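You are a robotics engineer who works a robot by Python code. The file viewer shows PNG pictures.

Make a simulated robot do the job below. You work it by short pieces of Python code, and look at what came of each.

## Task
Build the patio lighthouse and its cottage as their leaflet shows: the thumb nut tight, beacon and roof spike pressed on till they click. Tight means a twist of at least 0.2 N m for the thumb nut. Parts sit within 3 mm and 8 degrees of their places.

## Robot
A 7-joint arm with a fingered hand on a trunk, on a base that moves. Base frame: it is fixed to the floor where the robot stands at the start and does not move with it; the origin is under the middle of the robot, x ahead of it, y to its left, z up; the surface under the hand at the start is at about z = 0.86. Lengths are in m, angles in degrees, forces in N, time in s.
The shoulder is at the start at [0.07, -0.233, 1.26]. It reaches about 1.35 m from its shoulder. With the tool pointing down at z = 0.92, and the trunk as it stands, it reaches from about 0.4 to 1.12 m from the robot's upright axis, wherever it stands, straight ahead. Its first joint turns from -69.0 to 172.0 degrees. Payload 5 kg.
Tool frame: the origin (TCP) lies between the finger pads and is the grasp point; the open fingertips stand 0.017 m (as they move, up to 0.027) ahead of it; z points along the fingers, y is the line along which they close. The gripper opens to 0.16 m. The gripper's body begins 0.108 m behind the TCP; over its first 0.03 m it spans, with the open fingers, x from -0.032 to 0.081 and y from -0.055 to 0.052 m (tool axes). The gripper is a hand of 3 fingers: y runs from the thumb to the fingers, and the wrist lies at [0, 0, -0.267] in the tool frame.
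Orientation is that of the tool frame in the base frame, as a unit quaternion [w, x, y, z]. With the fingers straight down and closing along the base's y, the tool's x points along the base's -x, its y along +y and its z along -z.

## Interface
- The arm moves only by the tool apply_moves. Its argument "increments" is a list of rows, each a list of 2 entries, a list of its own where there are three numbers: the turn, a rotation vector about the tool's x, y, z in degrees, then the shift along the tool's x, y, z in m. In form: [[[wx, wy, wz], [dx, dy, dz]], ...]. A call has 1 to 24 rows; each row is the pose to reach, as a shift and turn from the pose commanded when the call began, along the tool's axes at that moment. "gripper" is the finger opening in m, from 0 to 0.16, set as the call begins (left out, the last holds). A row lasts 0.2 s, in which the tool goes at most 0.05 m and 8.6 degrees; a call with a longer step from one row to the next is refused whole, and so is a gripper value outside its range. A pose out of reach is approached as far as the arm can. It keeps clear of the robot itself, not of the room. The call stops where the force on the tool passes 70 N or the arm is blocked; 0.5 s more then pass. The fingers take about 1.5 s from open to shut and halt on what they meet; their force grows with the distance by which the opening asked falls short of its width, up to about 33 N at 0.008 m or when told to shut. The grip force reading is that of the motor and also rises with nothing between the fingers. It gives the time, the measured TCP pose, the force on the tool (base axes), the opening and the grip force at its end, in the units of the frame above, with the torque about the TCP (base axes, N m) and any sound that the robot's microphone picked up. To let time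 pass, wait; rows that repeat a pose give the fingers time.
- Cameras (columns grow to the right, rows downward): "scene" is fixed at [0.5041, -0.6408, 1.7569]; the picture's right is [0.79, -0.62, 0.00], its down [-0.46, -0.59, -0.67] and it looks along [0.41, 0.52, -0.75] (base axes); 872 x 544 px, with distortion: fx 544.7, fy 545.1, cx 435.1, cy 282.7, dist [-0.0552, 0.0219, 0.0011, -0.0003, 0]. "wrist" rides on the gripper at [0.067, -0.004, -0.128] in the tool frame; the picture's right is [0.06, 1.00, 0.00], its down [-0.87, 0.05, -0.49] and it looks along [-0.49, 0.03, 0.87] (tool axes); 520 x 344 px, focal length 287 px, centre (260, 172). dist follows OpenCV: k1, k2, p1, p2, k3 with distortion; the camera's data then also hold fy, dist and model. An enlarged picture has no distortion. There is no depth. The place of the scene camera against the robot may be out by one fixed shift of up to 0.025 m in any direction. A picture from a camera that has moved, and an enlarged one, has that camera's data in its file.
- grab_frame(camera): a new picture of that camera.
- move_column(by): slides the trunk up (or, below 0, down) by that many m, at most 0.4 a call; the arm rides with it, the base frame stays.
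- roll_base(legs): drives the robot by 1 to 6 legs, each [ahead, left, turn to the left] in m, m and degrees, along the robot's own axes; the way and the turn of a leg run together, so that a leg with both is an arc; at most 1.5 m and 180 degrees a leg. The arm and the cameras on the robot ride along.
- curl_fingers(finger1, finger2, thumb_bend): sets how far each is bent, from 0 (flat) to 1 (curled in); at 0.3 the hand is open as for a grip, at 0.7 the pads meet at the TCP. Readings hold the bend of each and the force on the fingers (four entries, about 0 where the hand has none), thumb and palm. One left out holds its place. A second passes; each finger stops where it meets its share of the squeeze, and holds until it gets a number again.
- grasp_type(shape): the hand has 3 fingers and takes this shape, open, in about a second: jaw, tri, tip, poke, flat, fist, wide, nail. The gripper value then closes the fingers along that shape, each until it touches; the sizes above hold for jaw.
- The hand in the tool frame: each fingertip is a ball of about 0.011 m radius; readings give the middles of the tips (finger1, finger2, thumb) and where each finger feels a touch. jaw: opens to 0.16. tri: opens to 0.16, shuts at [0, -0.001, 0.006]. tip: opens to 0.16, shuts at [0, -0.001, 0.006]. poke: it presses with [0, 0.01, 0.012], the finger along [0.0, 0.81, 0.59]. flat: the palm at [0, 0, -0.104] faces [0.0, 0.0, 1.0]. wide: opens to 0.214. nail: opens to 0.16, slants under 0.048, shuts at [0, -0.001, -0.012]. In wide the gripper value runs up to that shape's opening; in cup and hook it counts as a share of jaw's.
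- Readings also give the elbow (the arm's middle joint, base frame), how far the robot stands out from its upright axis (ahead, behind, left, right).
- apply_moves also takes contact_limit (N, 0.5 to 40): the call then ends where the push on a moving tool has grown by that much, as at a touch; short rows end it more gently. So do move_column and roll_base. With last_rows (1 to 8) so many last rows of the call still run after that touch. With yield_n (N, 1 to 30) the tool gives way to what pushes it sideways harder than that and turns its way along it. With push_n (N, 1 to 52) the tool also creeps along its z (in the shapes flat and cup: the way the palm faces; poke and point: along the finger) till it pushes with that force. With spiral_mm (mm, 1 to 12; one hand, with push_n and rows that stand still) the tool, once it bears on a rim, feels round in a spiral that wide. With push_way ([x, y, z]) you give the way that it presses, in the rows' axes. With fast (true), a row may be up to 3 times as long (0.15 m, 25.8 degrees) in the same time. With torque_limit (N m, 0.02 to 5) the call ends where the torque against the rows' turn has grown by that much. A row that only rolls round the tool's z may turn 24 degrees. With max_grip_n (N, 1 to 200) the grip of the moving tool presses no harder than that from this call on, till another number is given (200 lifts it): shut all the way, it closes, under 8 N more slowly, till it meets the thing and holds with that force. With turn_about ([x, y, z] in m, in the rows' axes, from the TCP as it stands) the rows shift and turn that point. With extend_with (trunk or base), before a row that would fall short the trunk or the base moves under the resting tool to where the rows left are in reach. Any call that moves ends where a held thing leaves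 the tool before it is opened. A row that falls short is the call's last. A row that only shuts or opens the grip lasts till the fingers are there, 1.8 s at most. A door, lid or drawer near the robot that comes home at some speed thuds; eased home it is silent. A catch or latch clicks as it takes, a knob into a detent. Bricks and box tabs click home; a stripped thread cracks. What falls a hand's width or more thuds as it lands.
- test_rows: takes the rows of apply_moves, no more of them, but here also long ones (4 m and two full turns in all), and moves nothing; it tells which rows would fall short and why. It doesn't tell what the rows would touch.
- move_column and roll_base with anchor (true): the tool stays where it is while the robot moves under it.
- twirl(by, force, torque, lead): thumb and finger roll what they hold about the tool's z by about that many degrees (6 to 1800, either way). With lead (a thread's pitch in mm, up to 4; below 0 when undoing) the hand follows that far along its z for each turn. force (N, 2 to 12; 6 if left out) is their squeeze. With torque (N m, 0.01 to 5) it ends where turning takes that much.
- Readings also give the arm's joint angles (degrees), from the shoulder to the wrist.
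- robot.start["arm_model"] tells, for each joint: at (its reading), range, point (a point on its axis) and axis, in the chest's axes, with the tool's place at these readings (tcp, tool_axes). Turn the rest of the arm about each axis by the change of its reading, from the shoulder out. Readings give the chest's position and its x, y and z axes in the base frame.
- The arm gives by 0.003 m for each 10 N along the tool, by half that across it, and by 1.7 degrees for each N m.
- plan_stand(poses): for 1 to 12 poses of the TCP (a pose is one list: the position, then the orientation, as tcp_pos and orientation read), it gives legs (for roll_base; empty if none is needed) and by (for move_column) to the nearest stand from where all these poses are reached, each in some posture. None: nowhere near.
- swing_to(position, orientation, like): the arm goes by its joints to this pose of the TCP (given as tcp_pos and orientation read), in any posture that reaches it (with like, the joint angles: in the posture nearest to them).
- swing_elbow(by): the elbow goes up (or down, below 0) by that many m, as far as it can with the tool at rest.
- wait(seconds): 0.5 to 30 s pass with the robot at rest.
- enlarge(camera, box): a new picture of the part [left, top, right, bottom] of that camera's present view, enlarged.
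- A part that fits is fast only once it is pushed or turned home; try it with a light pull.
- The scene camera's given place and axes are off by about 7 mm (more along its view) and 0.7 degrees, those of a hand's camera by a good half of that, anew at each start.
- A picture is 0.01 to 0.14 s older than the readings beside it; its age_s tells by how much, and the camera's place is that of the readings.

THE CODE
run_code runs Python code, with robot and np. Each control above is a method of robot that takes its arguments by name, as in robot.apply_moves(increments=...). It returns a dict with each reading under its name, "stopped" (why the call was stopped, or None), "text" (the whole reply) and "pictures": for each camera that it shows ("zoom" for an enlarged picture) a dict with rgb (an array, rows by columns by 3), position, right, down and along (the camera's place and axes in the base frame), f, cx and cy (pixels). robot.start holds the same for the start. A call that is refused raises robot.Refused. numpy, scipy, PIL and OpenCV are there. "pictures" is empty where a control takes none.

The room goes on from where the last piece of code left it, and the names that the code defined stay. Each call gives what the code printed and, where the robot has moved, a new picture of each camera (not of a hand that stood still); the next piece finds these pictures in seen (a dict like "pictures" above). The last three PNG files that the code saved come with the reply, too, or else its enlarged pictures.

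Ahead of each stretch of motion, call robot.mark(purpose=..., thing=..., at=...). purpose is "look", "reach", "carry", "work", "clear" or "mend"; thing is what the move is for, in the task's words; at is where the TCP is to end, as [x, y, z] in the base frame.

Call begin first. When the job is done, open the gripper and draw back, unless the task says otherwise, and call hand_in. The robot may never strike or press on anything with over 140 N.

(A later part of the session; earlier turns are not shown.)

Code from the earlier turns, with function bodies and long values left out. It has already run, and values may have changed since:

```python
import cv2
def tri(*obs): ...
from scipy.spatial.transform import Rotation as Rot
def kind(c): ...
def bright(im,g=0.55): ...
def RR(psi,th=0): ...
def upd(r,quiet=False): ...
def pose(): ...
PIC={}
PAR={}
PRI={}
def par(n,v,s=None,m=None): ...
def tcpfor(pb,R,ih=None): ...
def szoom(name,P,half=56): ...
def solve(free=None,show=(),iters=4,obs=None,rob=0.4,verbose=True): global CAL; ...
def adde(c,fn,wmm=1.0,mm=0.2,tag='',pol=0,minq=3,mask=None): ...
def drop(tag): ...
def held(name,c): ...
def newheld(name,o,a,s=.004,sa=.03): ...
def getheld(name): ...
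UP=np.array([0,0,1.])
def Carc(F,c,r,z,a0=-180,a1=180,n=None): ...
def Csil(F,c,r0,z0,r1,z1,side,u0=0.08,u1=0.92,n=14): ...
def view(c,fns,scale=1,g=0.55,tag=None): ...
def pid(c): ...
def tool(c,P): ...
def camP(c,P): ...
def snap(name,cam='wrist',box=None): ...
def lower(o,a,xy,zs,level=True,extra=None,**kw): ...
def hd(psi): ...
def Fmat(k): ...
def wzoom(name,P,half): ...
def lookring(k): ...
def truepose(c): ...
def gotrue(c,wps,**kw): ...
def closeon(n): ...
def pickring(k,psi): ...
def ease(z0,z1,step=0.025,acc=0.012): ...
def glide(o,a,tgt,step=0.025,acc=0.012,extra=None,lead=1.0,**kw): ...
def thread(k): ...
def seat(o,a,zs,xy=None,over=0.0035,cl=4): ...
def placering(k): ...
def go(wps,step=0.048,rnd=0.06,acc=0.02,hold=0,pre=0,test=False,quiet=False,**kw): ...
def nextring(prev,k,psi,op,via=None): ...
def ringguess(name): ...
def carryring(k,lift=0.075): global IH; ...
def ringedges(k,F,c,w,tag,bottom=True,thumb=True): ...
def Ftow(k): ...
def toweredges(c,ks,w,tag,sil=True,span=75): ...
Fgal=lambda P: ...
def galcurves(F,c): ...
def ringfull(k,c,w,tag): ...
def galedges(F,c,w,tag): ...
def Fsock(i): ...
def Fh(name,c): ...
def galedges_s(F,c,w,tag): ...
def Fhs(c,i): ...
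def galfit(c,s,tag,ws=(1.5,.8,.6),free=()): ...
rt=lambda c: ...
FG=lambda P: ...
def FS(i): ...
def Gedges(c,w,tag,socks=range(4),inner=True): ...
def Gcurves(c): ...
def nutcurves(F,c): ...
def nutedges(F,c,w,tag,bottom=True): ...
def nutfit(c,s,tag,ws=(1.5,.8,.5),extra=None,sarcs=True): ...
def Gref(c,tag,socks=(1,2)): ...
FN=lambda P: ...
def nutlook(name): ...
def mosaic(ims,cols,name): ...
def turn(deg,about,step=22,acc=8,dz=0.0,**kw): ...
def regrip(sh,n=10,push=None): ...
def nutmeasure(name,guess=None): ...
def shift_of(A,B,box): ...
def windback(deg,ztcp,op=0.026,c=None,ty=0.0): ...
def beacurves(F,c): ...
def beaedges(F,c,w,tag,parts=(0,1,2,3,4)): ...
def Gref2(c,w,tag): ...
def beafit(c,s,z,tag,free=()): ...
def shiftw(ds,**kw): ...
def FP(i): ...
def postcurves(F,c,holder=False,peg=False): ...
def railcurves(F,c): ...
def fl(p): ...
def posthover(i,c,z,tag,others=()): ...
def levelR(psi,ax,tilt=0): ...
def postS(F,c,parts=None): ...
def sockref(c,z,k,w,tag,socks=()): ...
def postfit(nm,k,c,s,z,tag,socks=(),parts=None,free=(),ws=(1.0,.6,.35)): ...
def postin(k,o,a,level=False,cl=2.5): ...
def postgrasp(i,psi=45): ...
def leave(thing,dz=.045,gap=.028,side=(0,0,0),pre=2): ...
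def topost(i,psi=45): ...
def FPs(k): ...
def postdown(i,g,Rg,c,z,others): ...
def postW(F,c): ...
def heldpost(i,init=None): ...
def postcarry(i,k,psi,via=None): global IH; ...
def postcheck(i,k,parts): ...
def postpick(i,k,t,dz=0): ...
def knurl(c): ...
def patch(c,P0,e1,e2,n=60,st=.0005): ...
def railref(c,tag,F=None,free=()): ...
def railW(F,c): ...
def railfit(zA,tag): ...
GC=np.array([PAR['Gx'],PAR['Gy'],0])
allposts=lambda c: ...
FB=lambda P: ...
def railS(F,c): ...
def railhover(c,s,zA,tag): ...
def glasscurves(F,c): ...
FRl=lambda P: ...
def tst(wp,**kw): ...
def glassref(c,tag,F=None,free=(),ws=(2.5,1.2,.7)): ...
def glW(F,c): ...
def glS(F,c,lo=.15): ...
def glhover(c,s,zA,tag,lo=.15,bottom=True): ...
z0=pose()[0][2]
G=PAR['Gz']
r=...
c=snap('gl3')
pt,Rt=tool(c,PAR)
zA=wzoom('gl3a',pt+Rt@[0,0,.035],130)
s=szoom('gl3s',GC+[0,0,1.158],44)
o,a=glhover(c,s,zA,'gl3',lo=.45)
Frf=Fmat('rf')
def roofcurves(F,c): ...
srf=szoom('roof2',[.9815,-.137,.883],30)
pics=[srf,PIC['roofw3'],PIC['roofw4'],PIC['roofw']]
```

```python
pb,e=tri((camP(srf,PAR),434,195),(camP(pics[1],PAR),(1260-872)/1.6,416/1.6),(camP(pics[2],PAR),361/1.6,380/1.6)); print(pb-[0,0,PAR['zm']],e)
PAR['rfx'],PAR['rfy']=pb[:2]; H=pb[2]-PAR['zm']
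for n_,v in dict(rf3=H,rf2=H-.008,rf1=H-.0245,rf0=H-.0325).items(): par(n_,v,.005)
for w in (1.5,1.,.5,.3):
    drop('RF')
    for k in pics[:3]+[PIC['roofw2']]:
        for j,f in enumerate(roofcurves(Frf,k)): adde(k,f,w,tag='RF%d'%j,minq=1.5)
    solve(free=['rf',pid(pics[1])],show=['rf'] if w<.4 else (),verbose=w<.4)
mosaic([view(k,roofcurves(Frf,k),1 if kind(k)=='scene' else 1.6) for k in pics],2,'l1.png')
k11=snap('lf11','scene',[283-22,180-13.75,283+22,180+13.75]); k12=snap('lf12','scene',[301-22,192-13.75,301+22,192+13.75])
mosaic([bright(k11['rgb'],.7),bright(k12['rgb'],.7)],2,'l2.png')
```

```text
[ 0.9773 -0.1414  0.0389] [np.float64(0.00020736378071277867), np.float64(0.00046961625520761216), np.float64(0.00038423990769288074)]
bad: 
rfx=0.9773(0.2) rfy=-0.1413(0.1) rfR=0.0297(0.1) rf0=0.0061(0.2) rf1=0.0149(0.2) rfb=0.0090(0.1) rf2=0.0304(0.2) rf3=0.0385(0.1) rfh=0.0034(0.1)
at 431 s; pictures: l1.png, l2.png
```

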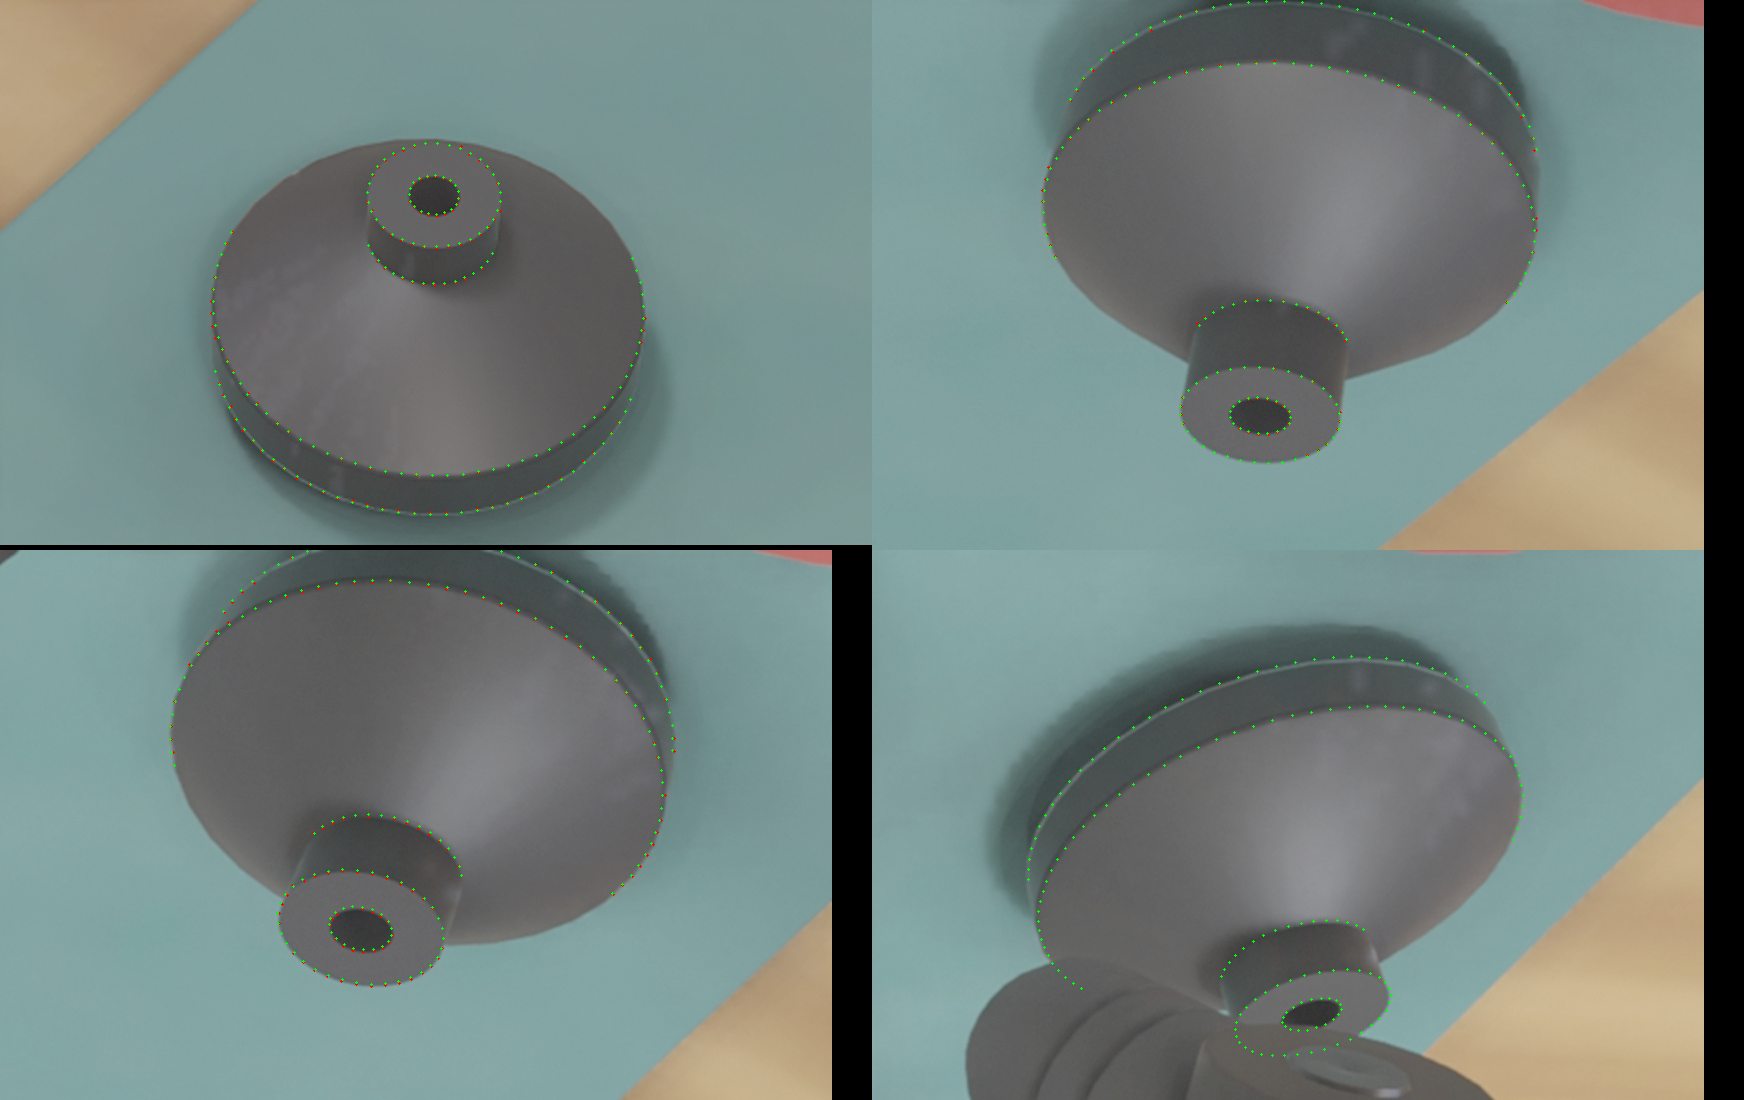

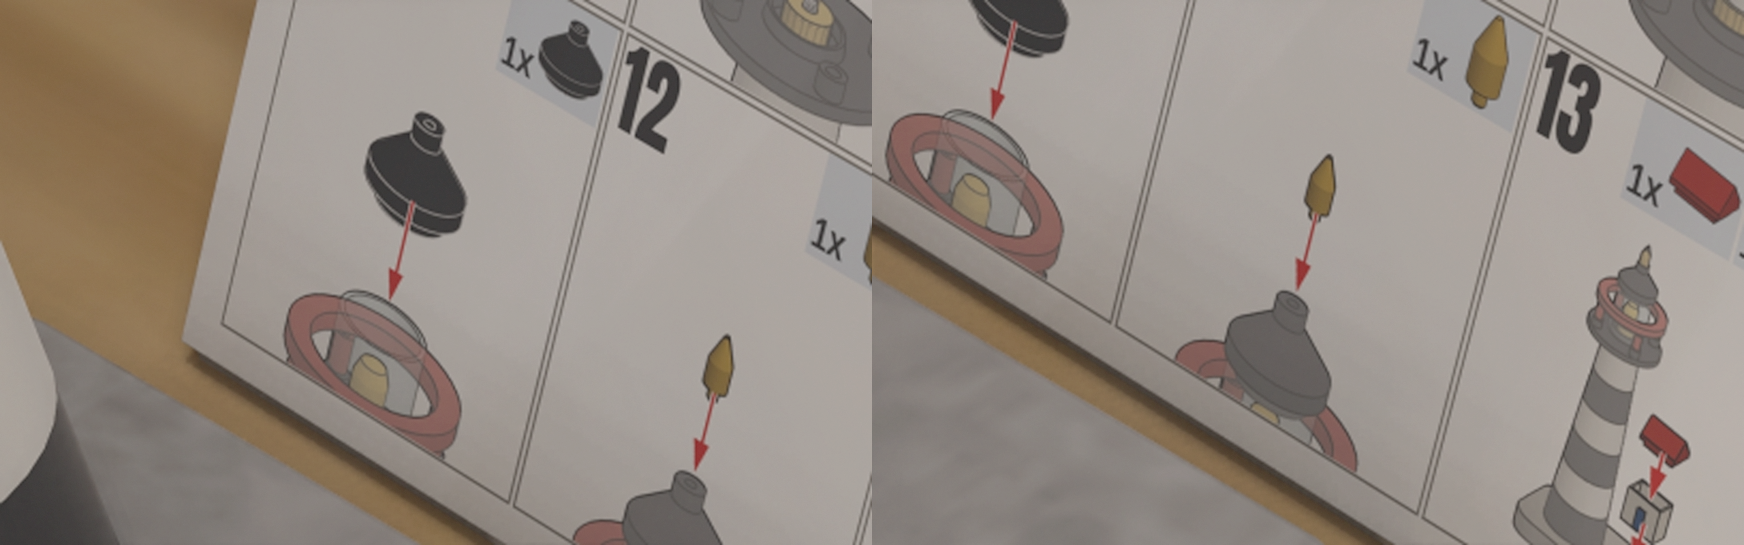

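```python
leave('glass cylinder',.045,gap=.064,side=(0,0,.0006))
c=snap('gl5'); s=szoom('gl5s',GC+[0,0,1.158],44)
par('Lx',PAR['Gx']+.0004);par('Ly',PAR['Gy']+.0005); FL=lambda P:(np.array([P['Lx'],P['Ly'],P['Gz']]),UP)
drop('gl2'); drop('gl3'); drop('rl9')
for w in (1.,.5):
    drop('gl5')
    for j,f in enumerate(glS(FL,s,.45)[:2]+[Carc(FL,s,'glR',0,-15,70)]+railS(FRl,s)): adde(s,f,w,tag='gl5s%d'%j,mm=.15,minq=2)
    for j,f in enumerate([Carc(FL,c,'glR','glh'),Carc(FRl,c,'railr','railh',-75,75),Carc(FRl,c,'railR','railh',-70,70),Carc(FB,c,'beaR','beaH',120,240,n=14)]): adde(c,f,max(w,.8),tag='gl5w%d'%j)
    solve(free=['Lx','Ly','Rl',pid(c)],show=['Lx','Ly','Rl'] if w<1 else (),verbose=w<1)
mosaic([view(s,glasscurves(FL,s)+railS(FRl,s)),view(c,glasscurves(FL,c)+railcurves(FRl,c)[:2],1.6)],2,'l2.png')
Rg=Rot.from_rotvec(np.radians(1.8)*hd(45)).as_matrix()@RR(45)
th=(Rg@np.array([[0,.04,.0062],[0,-.04,.0045]]).T)[2]; print(th)
g=np.array([PAR['rfx'],PAR['rfy'],PAR['zm']+.0136-th[0]]); print(g)
robot.mark(purpose='reach',thing='black roof',at=fl(g))
r=go([((0.86,0.28,1.2),None),((0.93,0.0,1.06),None),(g+[0,0,.09],Rg),(g+[0,0,.02],Rg)],step=.0497,acc=.022,gripper=.08)
c=snap('rfh')
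def roofref(c,tag,F=None,free=(),ws=(2.5,1.2,.7)):
    F=F or Frf
    for w in ws:
        drop(tag)
        for j,f in enumerate([Carc(F,c,'rfR','rf0',-55,55),Carc(F,c,'rfR','rf1',125,235),Carc(F,c,'rfR','rf1',-55,55),Carc(F,c,'rfb','rf3',n=36),Carc(F,c,'rfh','rf3',n=20)]): adde(c,f,min(w,1.4),tag=tag+'%d'%j,minq=1.5)
        solve(free=list(free) or [pid(c)],show=(list(free) or [pid(c)]) if w<1 else (),verbose=w<1)
zA=wzoom('rfhz',Frf(PAR)[0]+[0,0,.02],110)
mosaic([view(zA,roofcurves(Frf,zA),2.5)],1,'l1.png')
```

```text
t 434.6 p [0.8097, 0.4937, 1.2296] ytr [44.92  0.31 -0.74] F [0.1, -0.4, 0.4] M [0.02, -0.01, -0.03] gap 0.0645 gf 0.0 q [127.6, 0.9, -110.8, 89.5, -69.3, 37.8, 54.9]
bad: gl5w2:0.39
Rlx=0.8112(0.1) Rly=0.4909(0.2) Rlz=1.1549(0.1) Rla=0.0008(1.7) Rlb=0.0008(1.7) Lx=0.8118(0.1) Ly=0.4934(0.1)
[-0.0049 -0.0058]
[ 0.9773 -0.1413  0.8873]
t 439.3 p [0.9773, -0.1418, 0.9059] ytr [44.93  0.17 -1.91] F [0.4, -0.1, 0.0] M [0.0, 0.01, 0.01] gap 0.0793 gf 0.0 q [108.6, 53.9, -126.0, 96.8, -67.7, 9.8, 7.1]
at 439 s; pictures: scene, wrist, l2.png, l1.png
```

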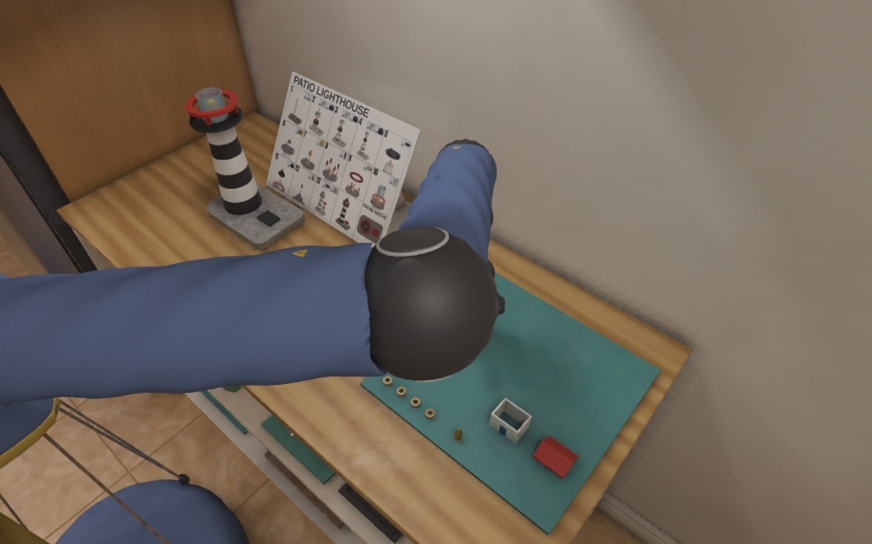

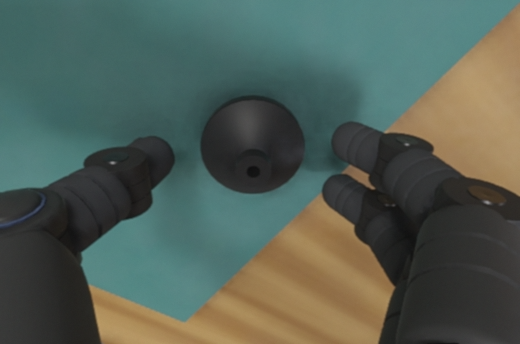

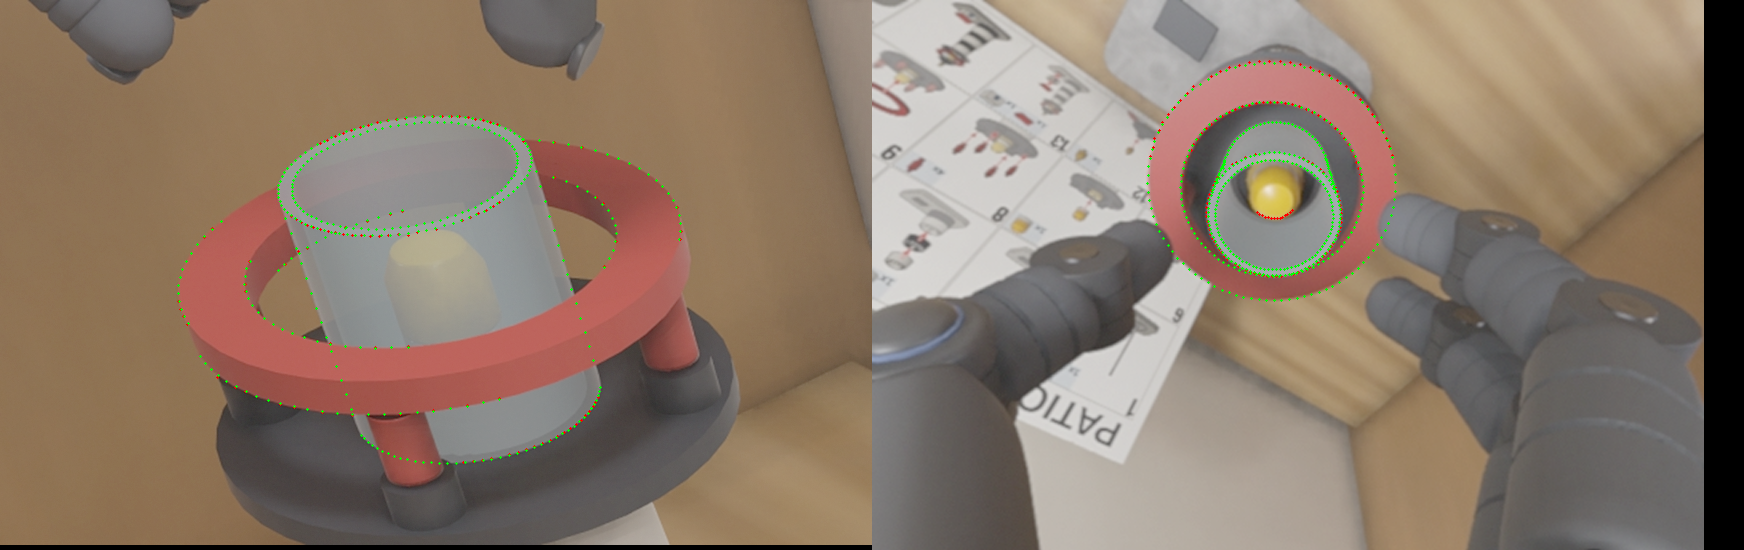

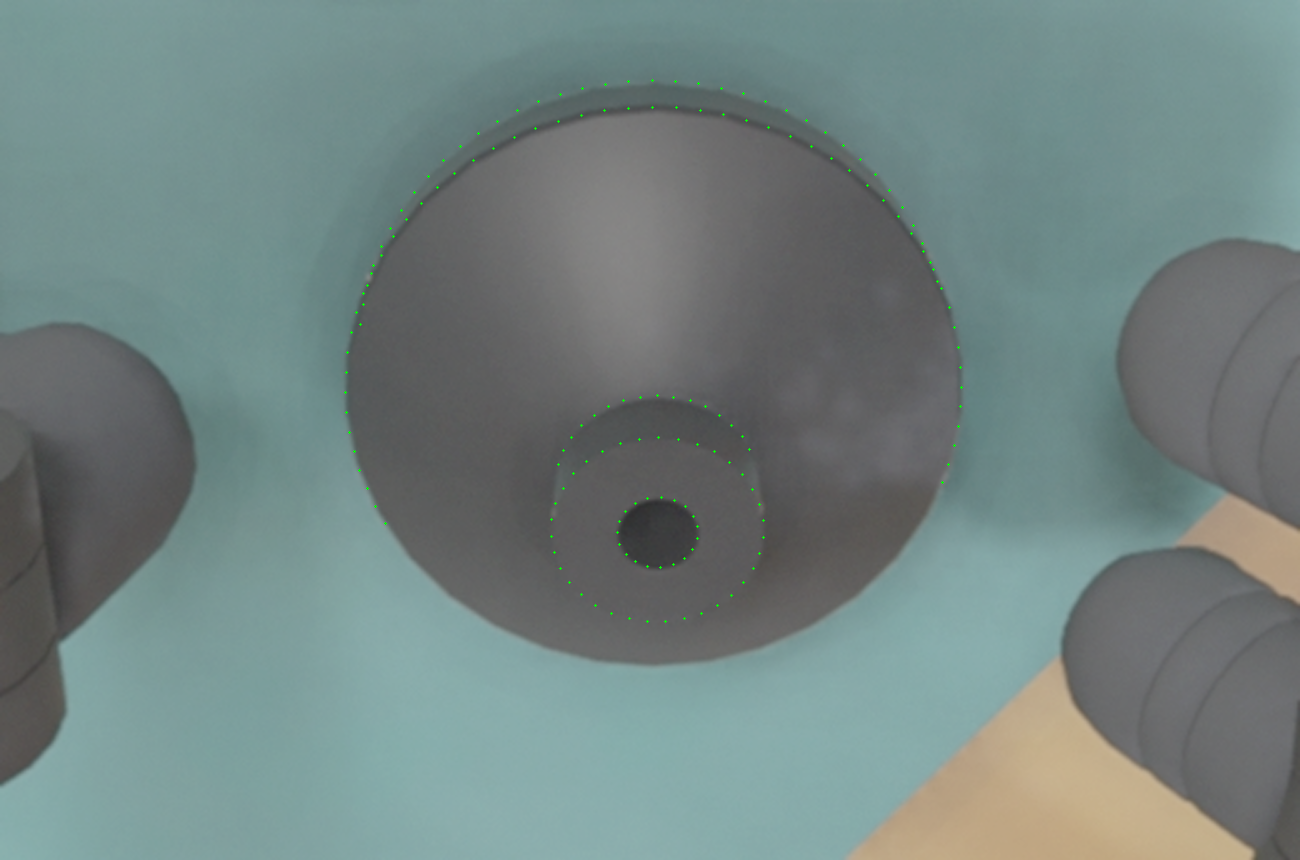

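```python
roofref(zA,'rfh',ws=(1,.5)); pt=tool(c,PAR)[0]; d=g-pt; print(d)
r=shiftw([[d[0]*u,d[1]*u,zz] for u,zz in ((.5,-.004),(1,-.009),(1,d[2]+.005),(1,d[2]+.002),(1,d[2]+.0005),(1,d[2]-.001),(1,d[2]-.002),(1,d[2]-.003))],contact_limit=2.5); print(r['fingertips'],r['finger forces'])
c=snap('rfg'); zA=wzoom('rfgz',Frf(PAR)[0]+[0,0,.02],120); roofref(zA,'rfg',ws=(1.5,1,.5))
pt,Rt=tool(c,PAR); t=Rt.T@(Frf(PAR)[0]+[0,0,.013]-pt); print('roof in tool',t,Rt.T@UP,'tip heights',(pt+np.array(r['fingertips'])@Rt.T)[:,2]-PAR['zm'])
mosaic([view(zA,roofcurves(Frf,zA),2.5)],1,'l1.png')
```

```text
bad: 
q115_0=-0.0001(0.1) q115_1=-0.0003(0.1) q115_2=0.0003(0.3) q115_3=0.0001(1.2) q115_4=-0.0001(1.2) q115_5=-0.0000(1.2)
[-0.0001  0.0002 -0.0187]
t 441.2 p [0.9798, -0.1413, 0.888] ytr [44.93  0.17 -1.91] F [-0.4, 0.9, 0.1] M [0.0, 0.0, 0.0] gap 0.0795 gf 0.1 q [107.1, 53.7, -125.9, 96.2, -66.7, 9.0, 6.9]
   | stopped in row 7: the force on the tool changed by as much as was asked; the commanded pose now lies on the row's line, as far along as the tool got
[[0.0149, 0.0501, 0.006], [-0.0154, 0.0497, 0.0059], [-0.0006, -0.052, 0.0049]] [0.1, 0.0, 0.0, 0.1, 0.0, 0.0]
bad: 
q116_0=-0.0009(0.1) q116_1=-0.0006(0.1) q116_2=0.0001(0.3) q116_3=0.0002(1.2) q116_4=-0.0002(1.2) q116_5=0.0000(1.2)
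roof in tool [0.0005 0.0009 0.0067] [-0.0026  0.0338 -0.9994] tip heights [0.0153 0.0155 0.013 ]
at 441 s; pictures: scene, wrist, l1.png
```

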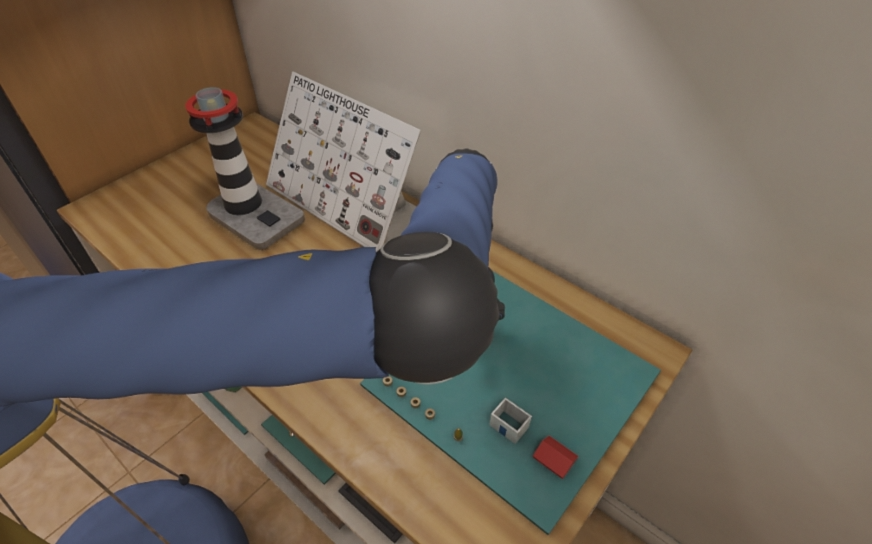

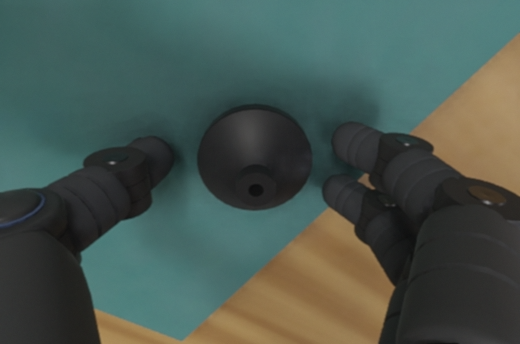

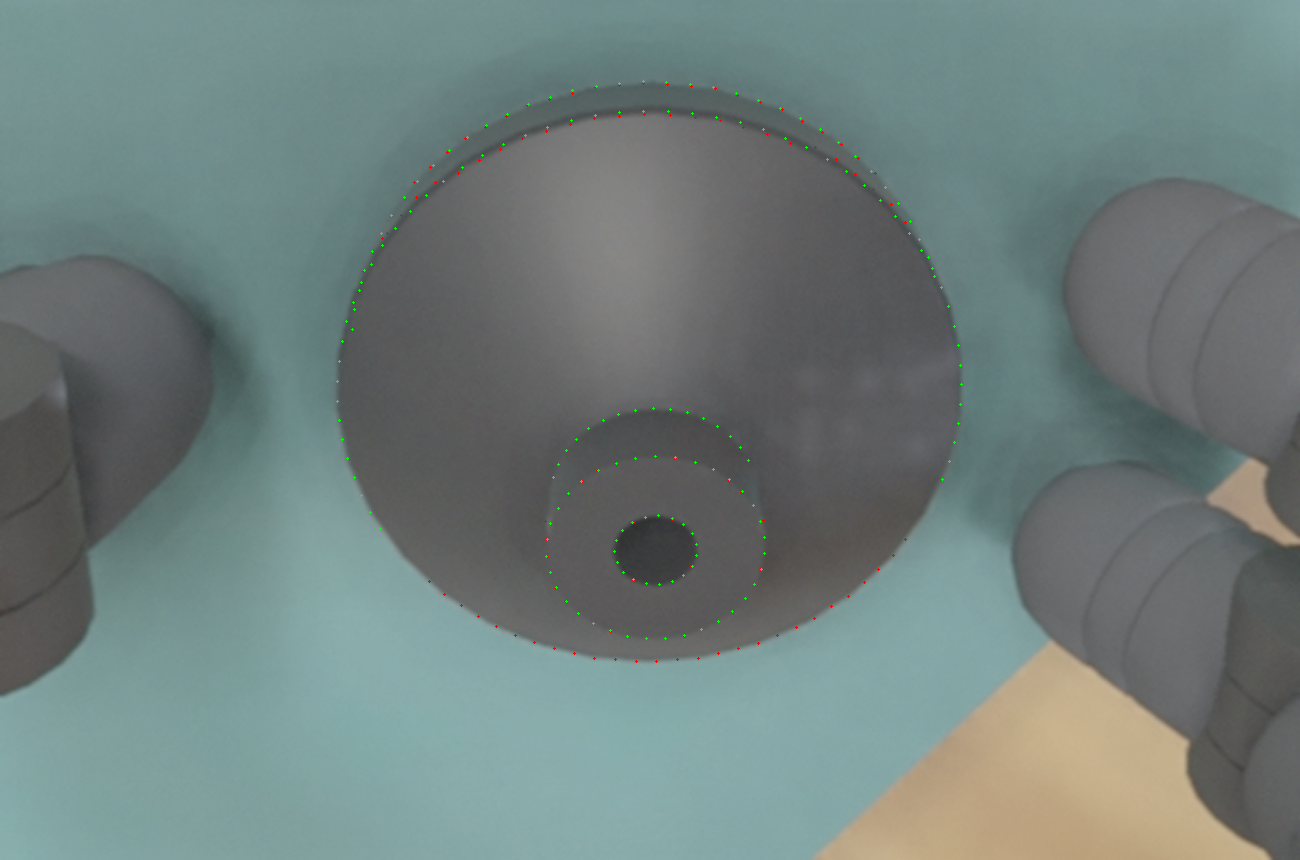

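```python
r=upd(robot.apply_moves(increments=[[[0,0,0],[.0003,0,zz]] for zz in (0,.0006,.0012,.0018,.0024,.003)],gripper=.062,contact_limit=2.5)); print(r['fingertips'],r['finger forces'])
c=snap('rfg2'); zA=wzoom('rfg2z',Frf(PAR)[0]+[0,0,.02],120); roofref(zA,'rfk',ws=(1.5,1,.5))
pt,Rt=tool(c,PAR); t=Rt.T@(Frf(PAR)[0]+[0,0,.013]-pt); print('roof in tool',t,Rt.T@UP,'tip heights',(pt+np.array(r['fingertips'])@Rt.T)[:,2]-PAR['zm'])
mosaic([view(zA,roofcurves(Frf,zA),2.)],1,'l1.png')
```

```text
t 443.3 p [0.9785, -0.1419, 0.8885] ytr [44.93  0.17 -1.91] F [-0.8, 0.8, 0.0] M [-0.03, -0.01, -0.01] gap 0.0625 gf 0.1 q [107.0, 53.8, -125.8, 96.3, -66.8, 9.0, 6.9]
   | stopped in row 5: the force on the tool changed by as much as was asked; the commanded pose now lies on the row's line, as far along as the tool got
[[0.0152, 0.0422, 0.0056], [-0.0158, 0.0402, 0.0062], [0.0007, -0.0433, 0.0043]] [0.0, 0.0, 0.0, 0.0, 0.0, 0.0]
bad: 
q117_0=-0.0003(0.1) q117_1=-0.0002(0.1) q117_2=0.0002(0.3) q117_3=0.0002(1.2) q117_4=-0.0002(1.2) q117_5=0.0000(1.2)
roof in tool [-0.0004  0.0003  0.0068] [-0.0023  0.0333 -0.9994] tip heights [0.0156 0.015  0.0141]
at 443 s; pictures: scene, wrist, l1.png
```

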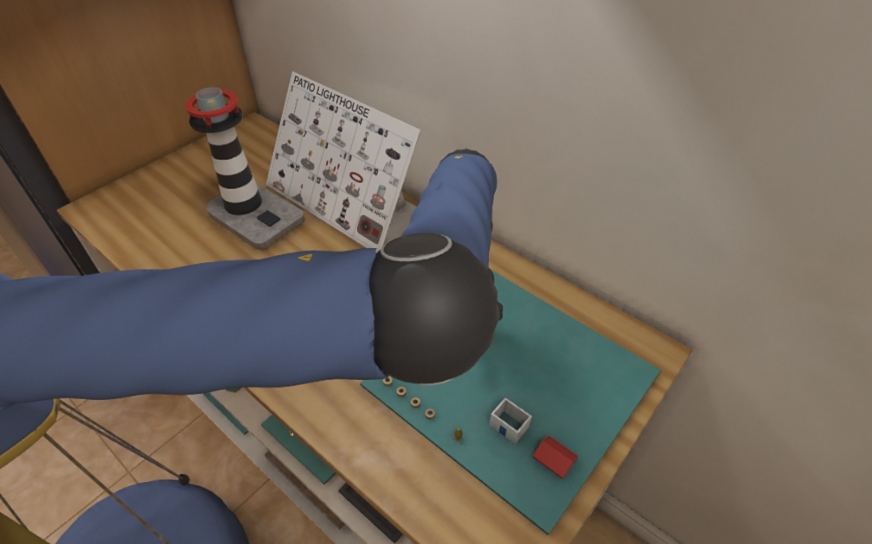

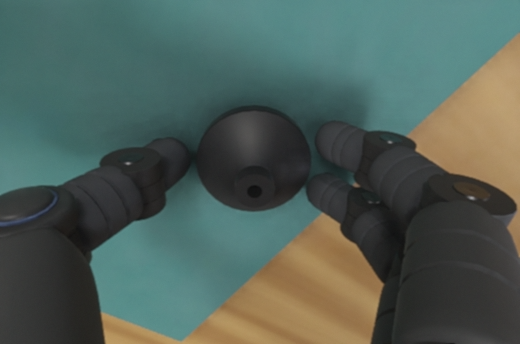

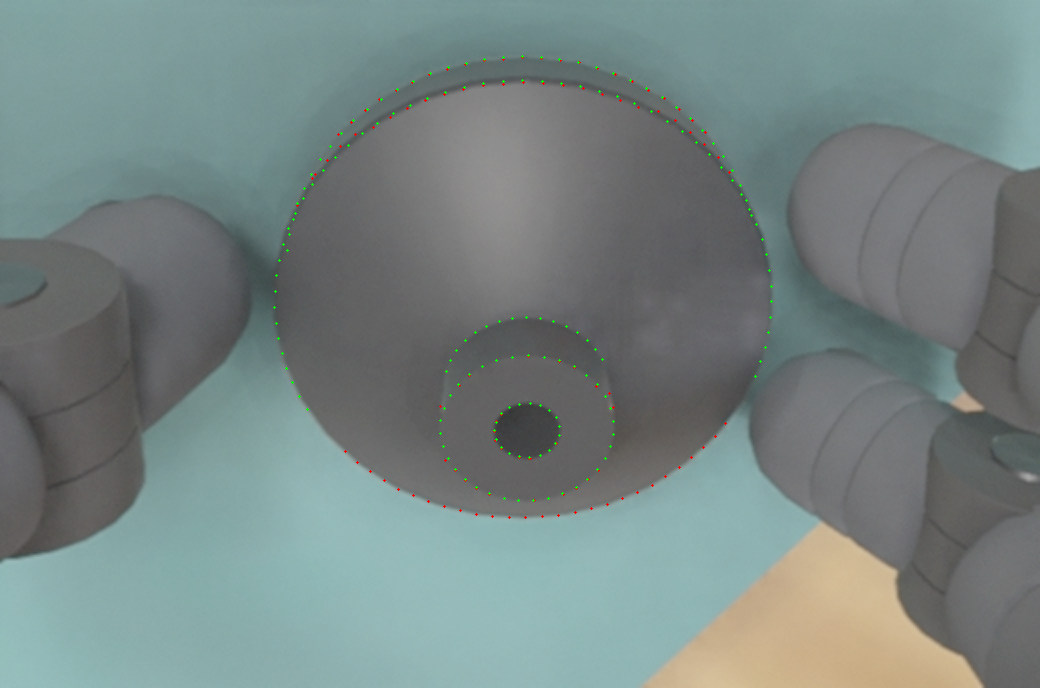

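```python
r=upd(robot.apply_moves(increments=[[[.85,0,0],[-.0003,-.0004,.0018]]]*6,gripper=0.0,max_grip_n=6)); print(r['fingertips'],r['finger forces'])
c=snap('rfc'); zA=wzoom('rfcz',Frf(PAR)[0]+[0,0,.02],120); pt,Rt=tool(c,PAR)
newheld('hF',Rt.T@(Frf(PAR)[0]-pt),Rt.T@UP,s=.002,sa=.03); PRI['hFz']=(PAR['hFz'],.0007)
roofref(zA,'rfc',held('hF',zA),['hF'],ws=(1.5,1,.5))
def onpart(nm,r):
    oh,ah=getheld(nm)
    for lab,key in (('ball','fingertips'),('touch','touch')):
        out=[]
        for tp in r[key]:
            if tp is None or isinstance(tp,str): out.append(None); continue
            d=np.array(tp)-oh; out.append((round(d@ah*1e3,1),round(np.linalg.norm(d-ah*(d@ah))*1e3,1)))
        print(lab,'(height, radius)',[None if x is None else tuple(map(float,x)) for x in out])
onpart('hF',r); print(held('hF',c)(PAR))
mosaic([view(zA,roofcurves(held('hF',zA),zA),2.)],1,'l1.png')
```

```text
t 444.6 p [0.9783, -0.1411, 0.8878] ytr [44.92 -0.22 -0.96] F [0.7, -0.4, 2.2] M [-0.04, -0.08, -0.01] gap 0.0531 gf 6.1 q [107.0, 53.4, -126.0, 96.5, -67.0, 8.1, 7.4]
   | mean force: [0.33, -0.56, 3.12]
   | touch: [[0.0119, 0.0267, 0.006], [-0.0111, 0.0287, 0.0064], [-0.0018, -0.0345, 0.0106]]
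[[0.0146, 0.0358, 0.0052], [-0.015, 0.0364, 0.0056], [-0.0005, -0.0388, 0.005]] [2.0, 2.2, 0.0, 0.0, 7.3, 0.0]
bad: 
hFx=-0.0002(0.2) hFy=-0.0008(0.2) hFz=0.0191(0.3) hFa=-0.0006(4.6) hFb=0.0161(6.1)
ball (height, radius) [(14.5, 39.3), (14.1, 39.8), (13.5, 38.2)]
touch (height, radius) [(13.6, 29.9), (13.2, 31.3), (8.0, 33.9)]
(array([ 0.9786, -0.1419,  0.8683]), array([0.0023, 0.0046, 1.    ]))
at 445 s; pictures: scene, wrist, l1.png
```

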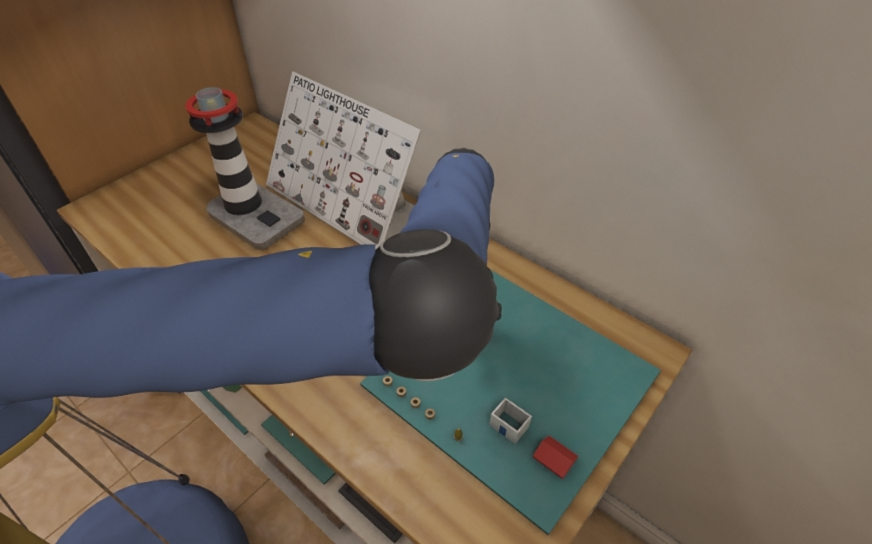

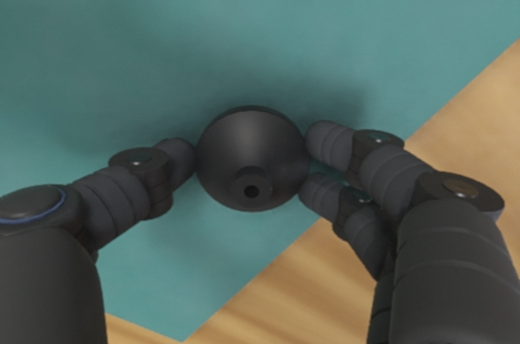

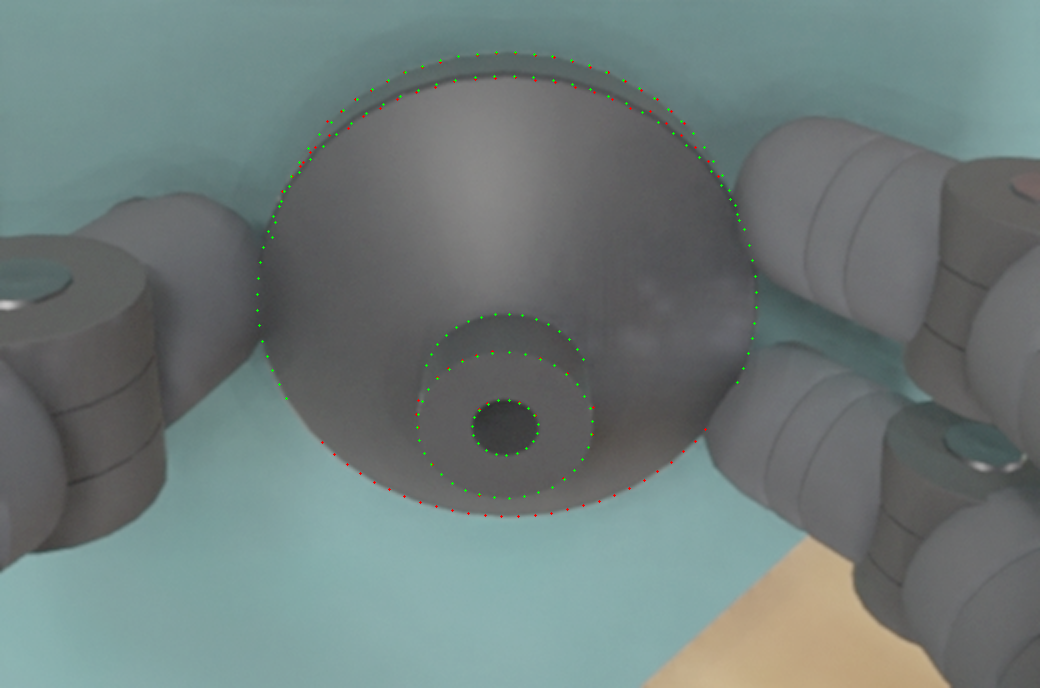

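```python
robot.mark(purpose='carry',thing='black roof',at=fl([PAR['Lx'],PAR['Ly'],1.194]))
r=shiftw([[0,0,h] for h in (.002,.005,.009,.012)]); print(r['fingertips'],r['finger forces'])
box=[190,100,320,186+30]
def rfchk(tag,r):
    c=snap(tag); zA=snap(tag+'z','wrist',[170,100,340,212]); 
    for t_ in ('rfc','rfl','rfm'): drop(t_)
    PRI['hFz']=(.019,.003); roofref(zA,tag,held('hF',zA),['hF'],ws=(1.5,1,.5)); onpart('hF',r); return c,zA
c,z1=rfchk('rfl1',r)
r=upd(robot.wait(seconds=1.0)); print(r['fingertips'],r['finger forces'])
c,z2=rfchk('rfl2',r)
def rshift(z1,z2,box=(150,20,370,330)):
    l,t,r_,b=box; A=z1['rgb'][t:b,l:r_].mean(2); B=z2['rgb'][t:b,l:r_].mean(2); return cv2.phaseCorrelate(A,B,cv2.createHanningWindow(A.shape[::-1],cv2.CV_64F))
print(rshift(z1,z2))
mosaic([view(z1,[],1.6),view(z2,roofcurves(held('hF',z2),z2),1.6)],2,'l1.png')
```

```text
t 445.7 p [0.9782, -0.1427, 0.8985] ytr [45.03 -0.28 -1.11] F [0.6, -0.2, -0.4] M [0.01, 0.0, -0.03] gap 0.0527 gf 5.9 q [107.7, 53.7, -125.6, 96.7, -67.9, 8.7, 7.3]
   | touch: [[0.0117, 0.0282, 0.0066], [-0.0111, 0.0289, 0.006], [0.0004, -0.0291, 0.0049]]
[[0.0146, 0.0358, 0.0052], [-0.015, 0.0364, 0.0056], [-0.0005, -0.0388, 0.005]] [2.5, 2.7, 0.0, 0.1, 5.2, 0.0]
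bad: 
hFx=-0.0002(0.2) hFy=-0.0006(0.2) hFz=0.0192(0.3) hFa=-0.0024(5.2) hFb=0.0159(6.1)
ball (height, radius) [(14.5, 39.1), (14.2, 39.6), (13.6, 38.4)]
touch (height, radius) [(13.0, 31.0), (13.7, 31.2), (13.8, 28.8)]
t 446.7 p [0.9778, -0.1424, 0.8984] ytr [45.03 -0.28 -1.11] F [0.3, 0.3, -0.4] M [0.0, 0.03, 0.0] gap 0.0527 gf 6.6 q [107.7, 53.7, -125.6, 96.8, -68.0, 8.7, 7.3]
   | mean force: [0.07, 0.16, -0.26]
   | touch: [[0.0117, 0.0276, 0.0062], [-0.0114, 0.0288, 0.006], [-0.0009, -0.0284, 0.005]]
[[0.0146, 0.0358, 0.0052], [-0.015, 0.0364, 0.0056], [-0.0005, -0.0388, 0.005]] [2.5, 2.7, 0.0, 0.0, 5.3, 0.1]
bad: 
hFx=-0.0002(0.2) hFy=-0.0006(0.2) hFz=0.0192(0.3) hFa=-0.0022(5.2) hFb=0.0158(6.2)
ball (height, radius) [(14.5, 39.1), (14.2, 39.6), (13.6, 38.4)]
touch (height, radius) [(13.4, 30.4), (13.7, 31.2), (13.7, 28.1)]
((0.4849524334455282, 0.055491527021047204), 1.0507841184182882)
at 447 s; pictures: scene, wrist, l1.png
```

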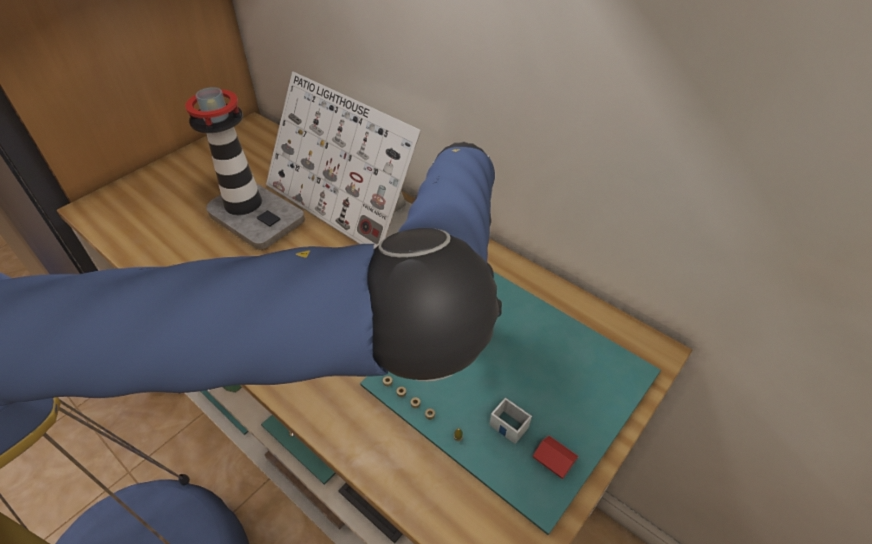

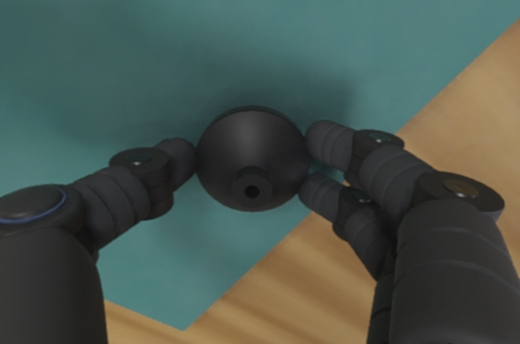

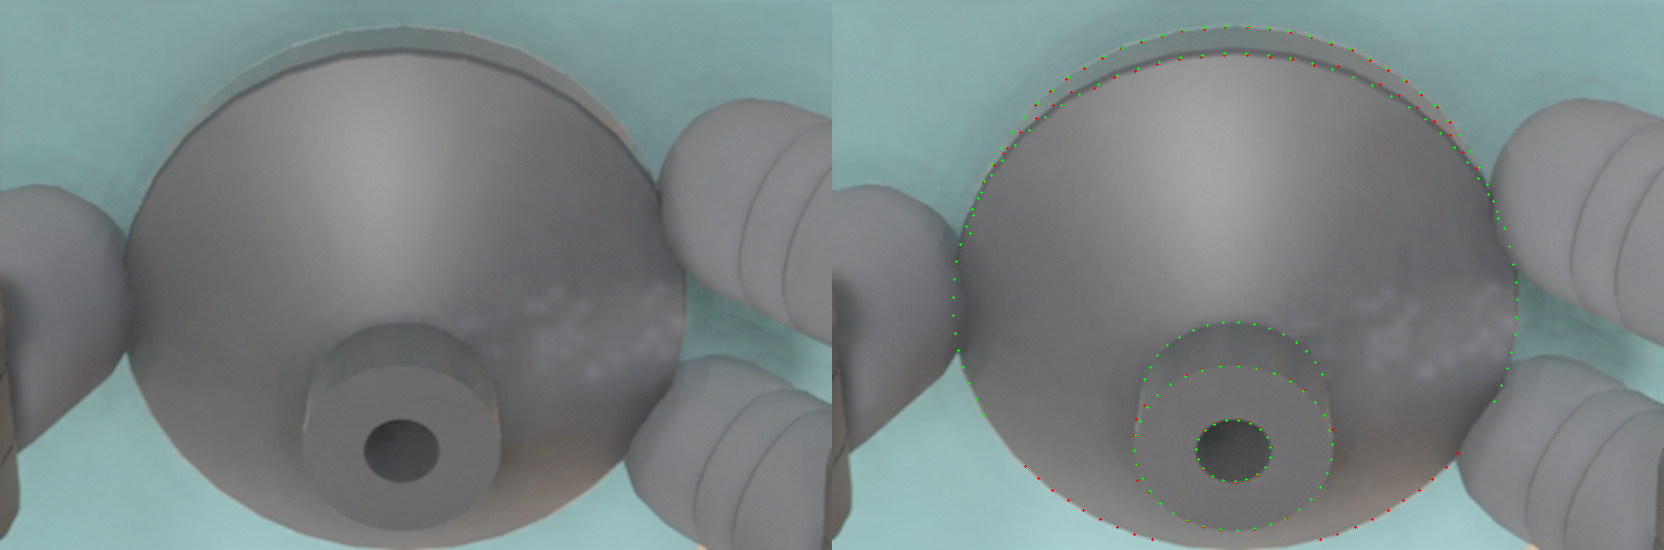

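```python
IH=getheld('hF'); Rp=levelR(45,IH[1]); LC=np.array([PAR['Lx'],PAR['Ly'],0]); ztop=PAR['Gz']+PAR['glh']
h=tcpfor(LC+[0,0,ztop+.006],Rp); p,R=pose()
r=go([(p+[-.005,.01,.05],None),((0.915,0.03,1.05),None),((0.84,0.33,1.238),None),((h[0],h[1],1.24),Rp),(h,Rp,.02)],step=.048,acc=.016,rnd=.05); print(r['fingertips'],r['finger forces'])
c=snap('rf2'); pt,Rt=tool(c,PAR); zA=wzoom('rf2a',pt+Rt@[0,0,.025],130); s=szoom('rf2s',LC+[0,0,1.185],44)
for t_ in ('rfc','rfl','rfm'): drop(t_)
par('rfs',.0235,.001); par('rfs0',.022,.002)
def roofS(F,c): return [Carc(F,c,'rfR','rf0',-60,35),Carc(F,c,'rfR','rf1',-60,35),Carc(F,c,'rfb','rf3',n=36),Carc(F,c,'rfh','rf3',n=20),Csil(F,c,'rfb','rf2','rfb','rf3',1,.3,.9,n=6),Csil(F,c,'rfb','rf2','rfb','rf3',-1,.3,.9,n=6)]
mosaic([view(s,roofS(held('hF',s),s)+[Carc(held('hF',s),s,'rfs0',0,-60,60)]+glasscurves(FL,s)[:2]),view(zA,roofcurves(held('hF',zA),zA)+[Carc(FRl,zA,'railr','railh',-75,75),Carc(FL,zA,'glR',0,-60,60),Carc(FL,zA,'glR','glh',-60,60)],1.6)],2,'l1.png')
print(held('hF',c)(PAR),LC)
```

```text
t 451.4 p [0.8119, 0.4929, 1.2069] ytr [45.03  0.29 -1.  ] F [0.3, 0.3, -0.4] M [-0.01, 0.01, -0.02] gap 0.0526 gf 5.9 q [127.5, 0.7, -112.8, 90.5, -66.3, 37.3, 56.4]
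   | touch: [[0.0122, 0.0284, 0.0056], [-0.011, 0.0282, 0.0057], [-0.001, -0.029, 0.0047]]
[[0.0146, 0.0358, 0.0052], [-0.015, 0.0364, 0.0056], [-0.0005, -0.0388, 0.005]] [2.3, 3.0, 0.0, 0.0, 5.1, 0.0]
(array([0.8114, 0.4936, 1.1879]), array([-0.0008, -0.0023,  1.    ])) [0.8118 0.4934 0.    ]
at 451 s; pictures: scene, wrist, l1.png
```

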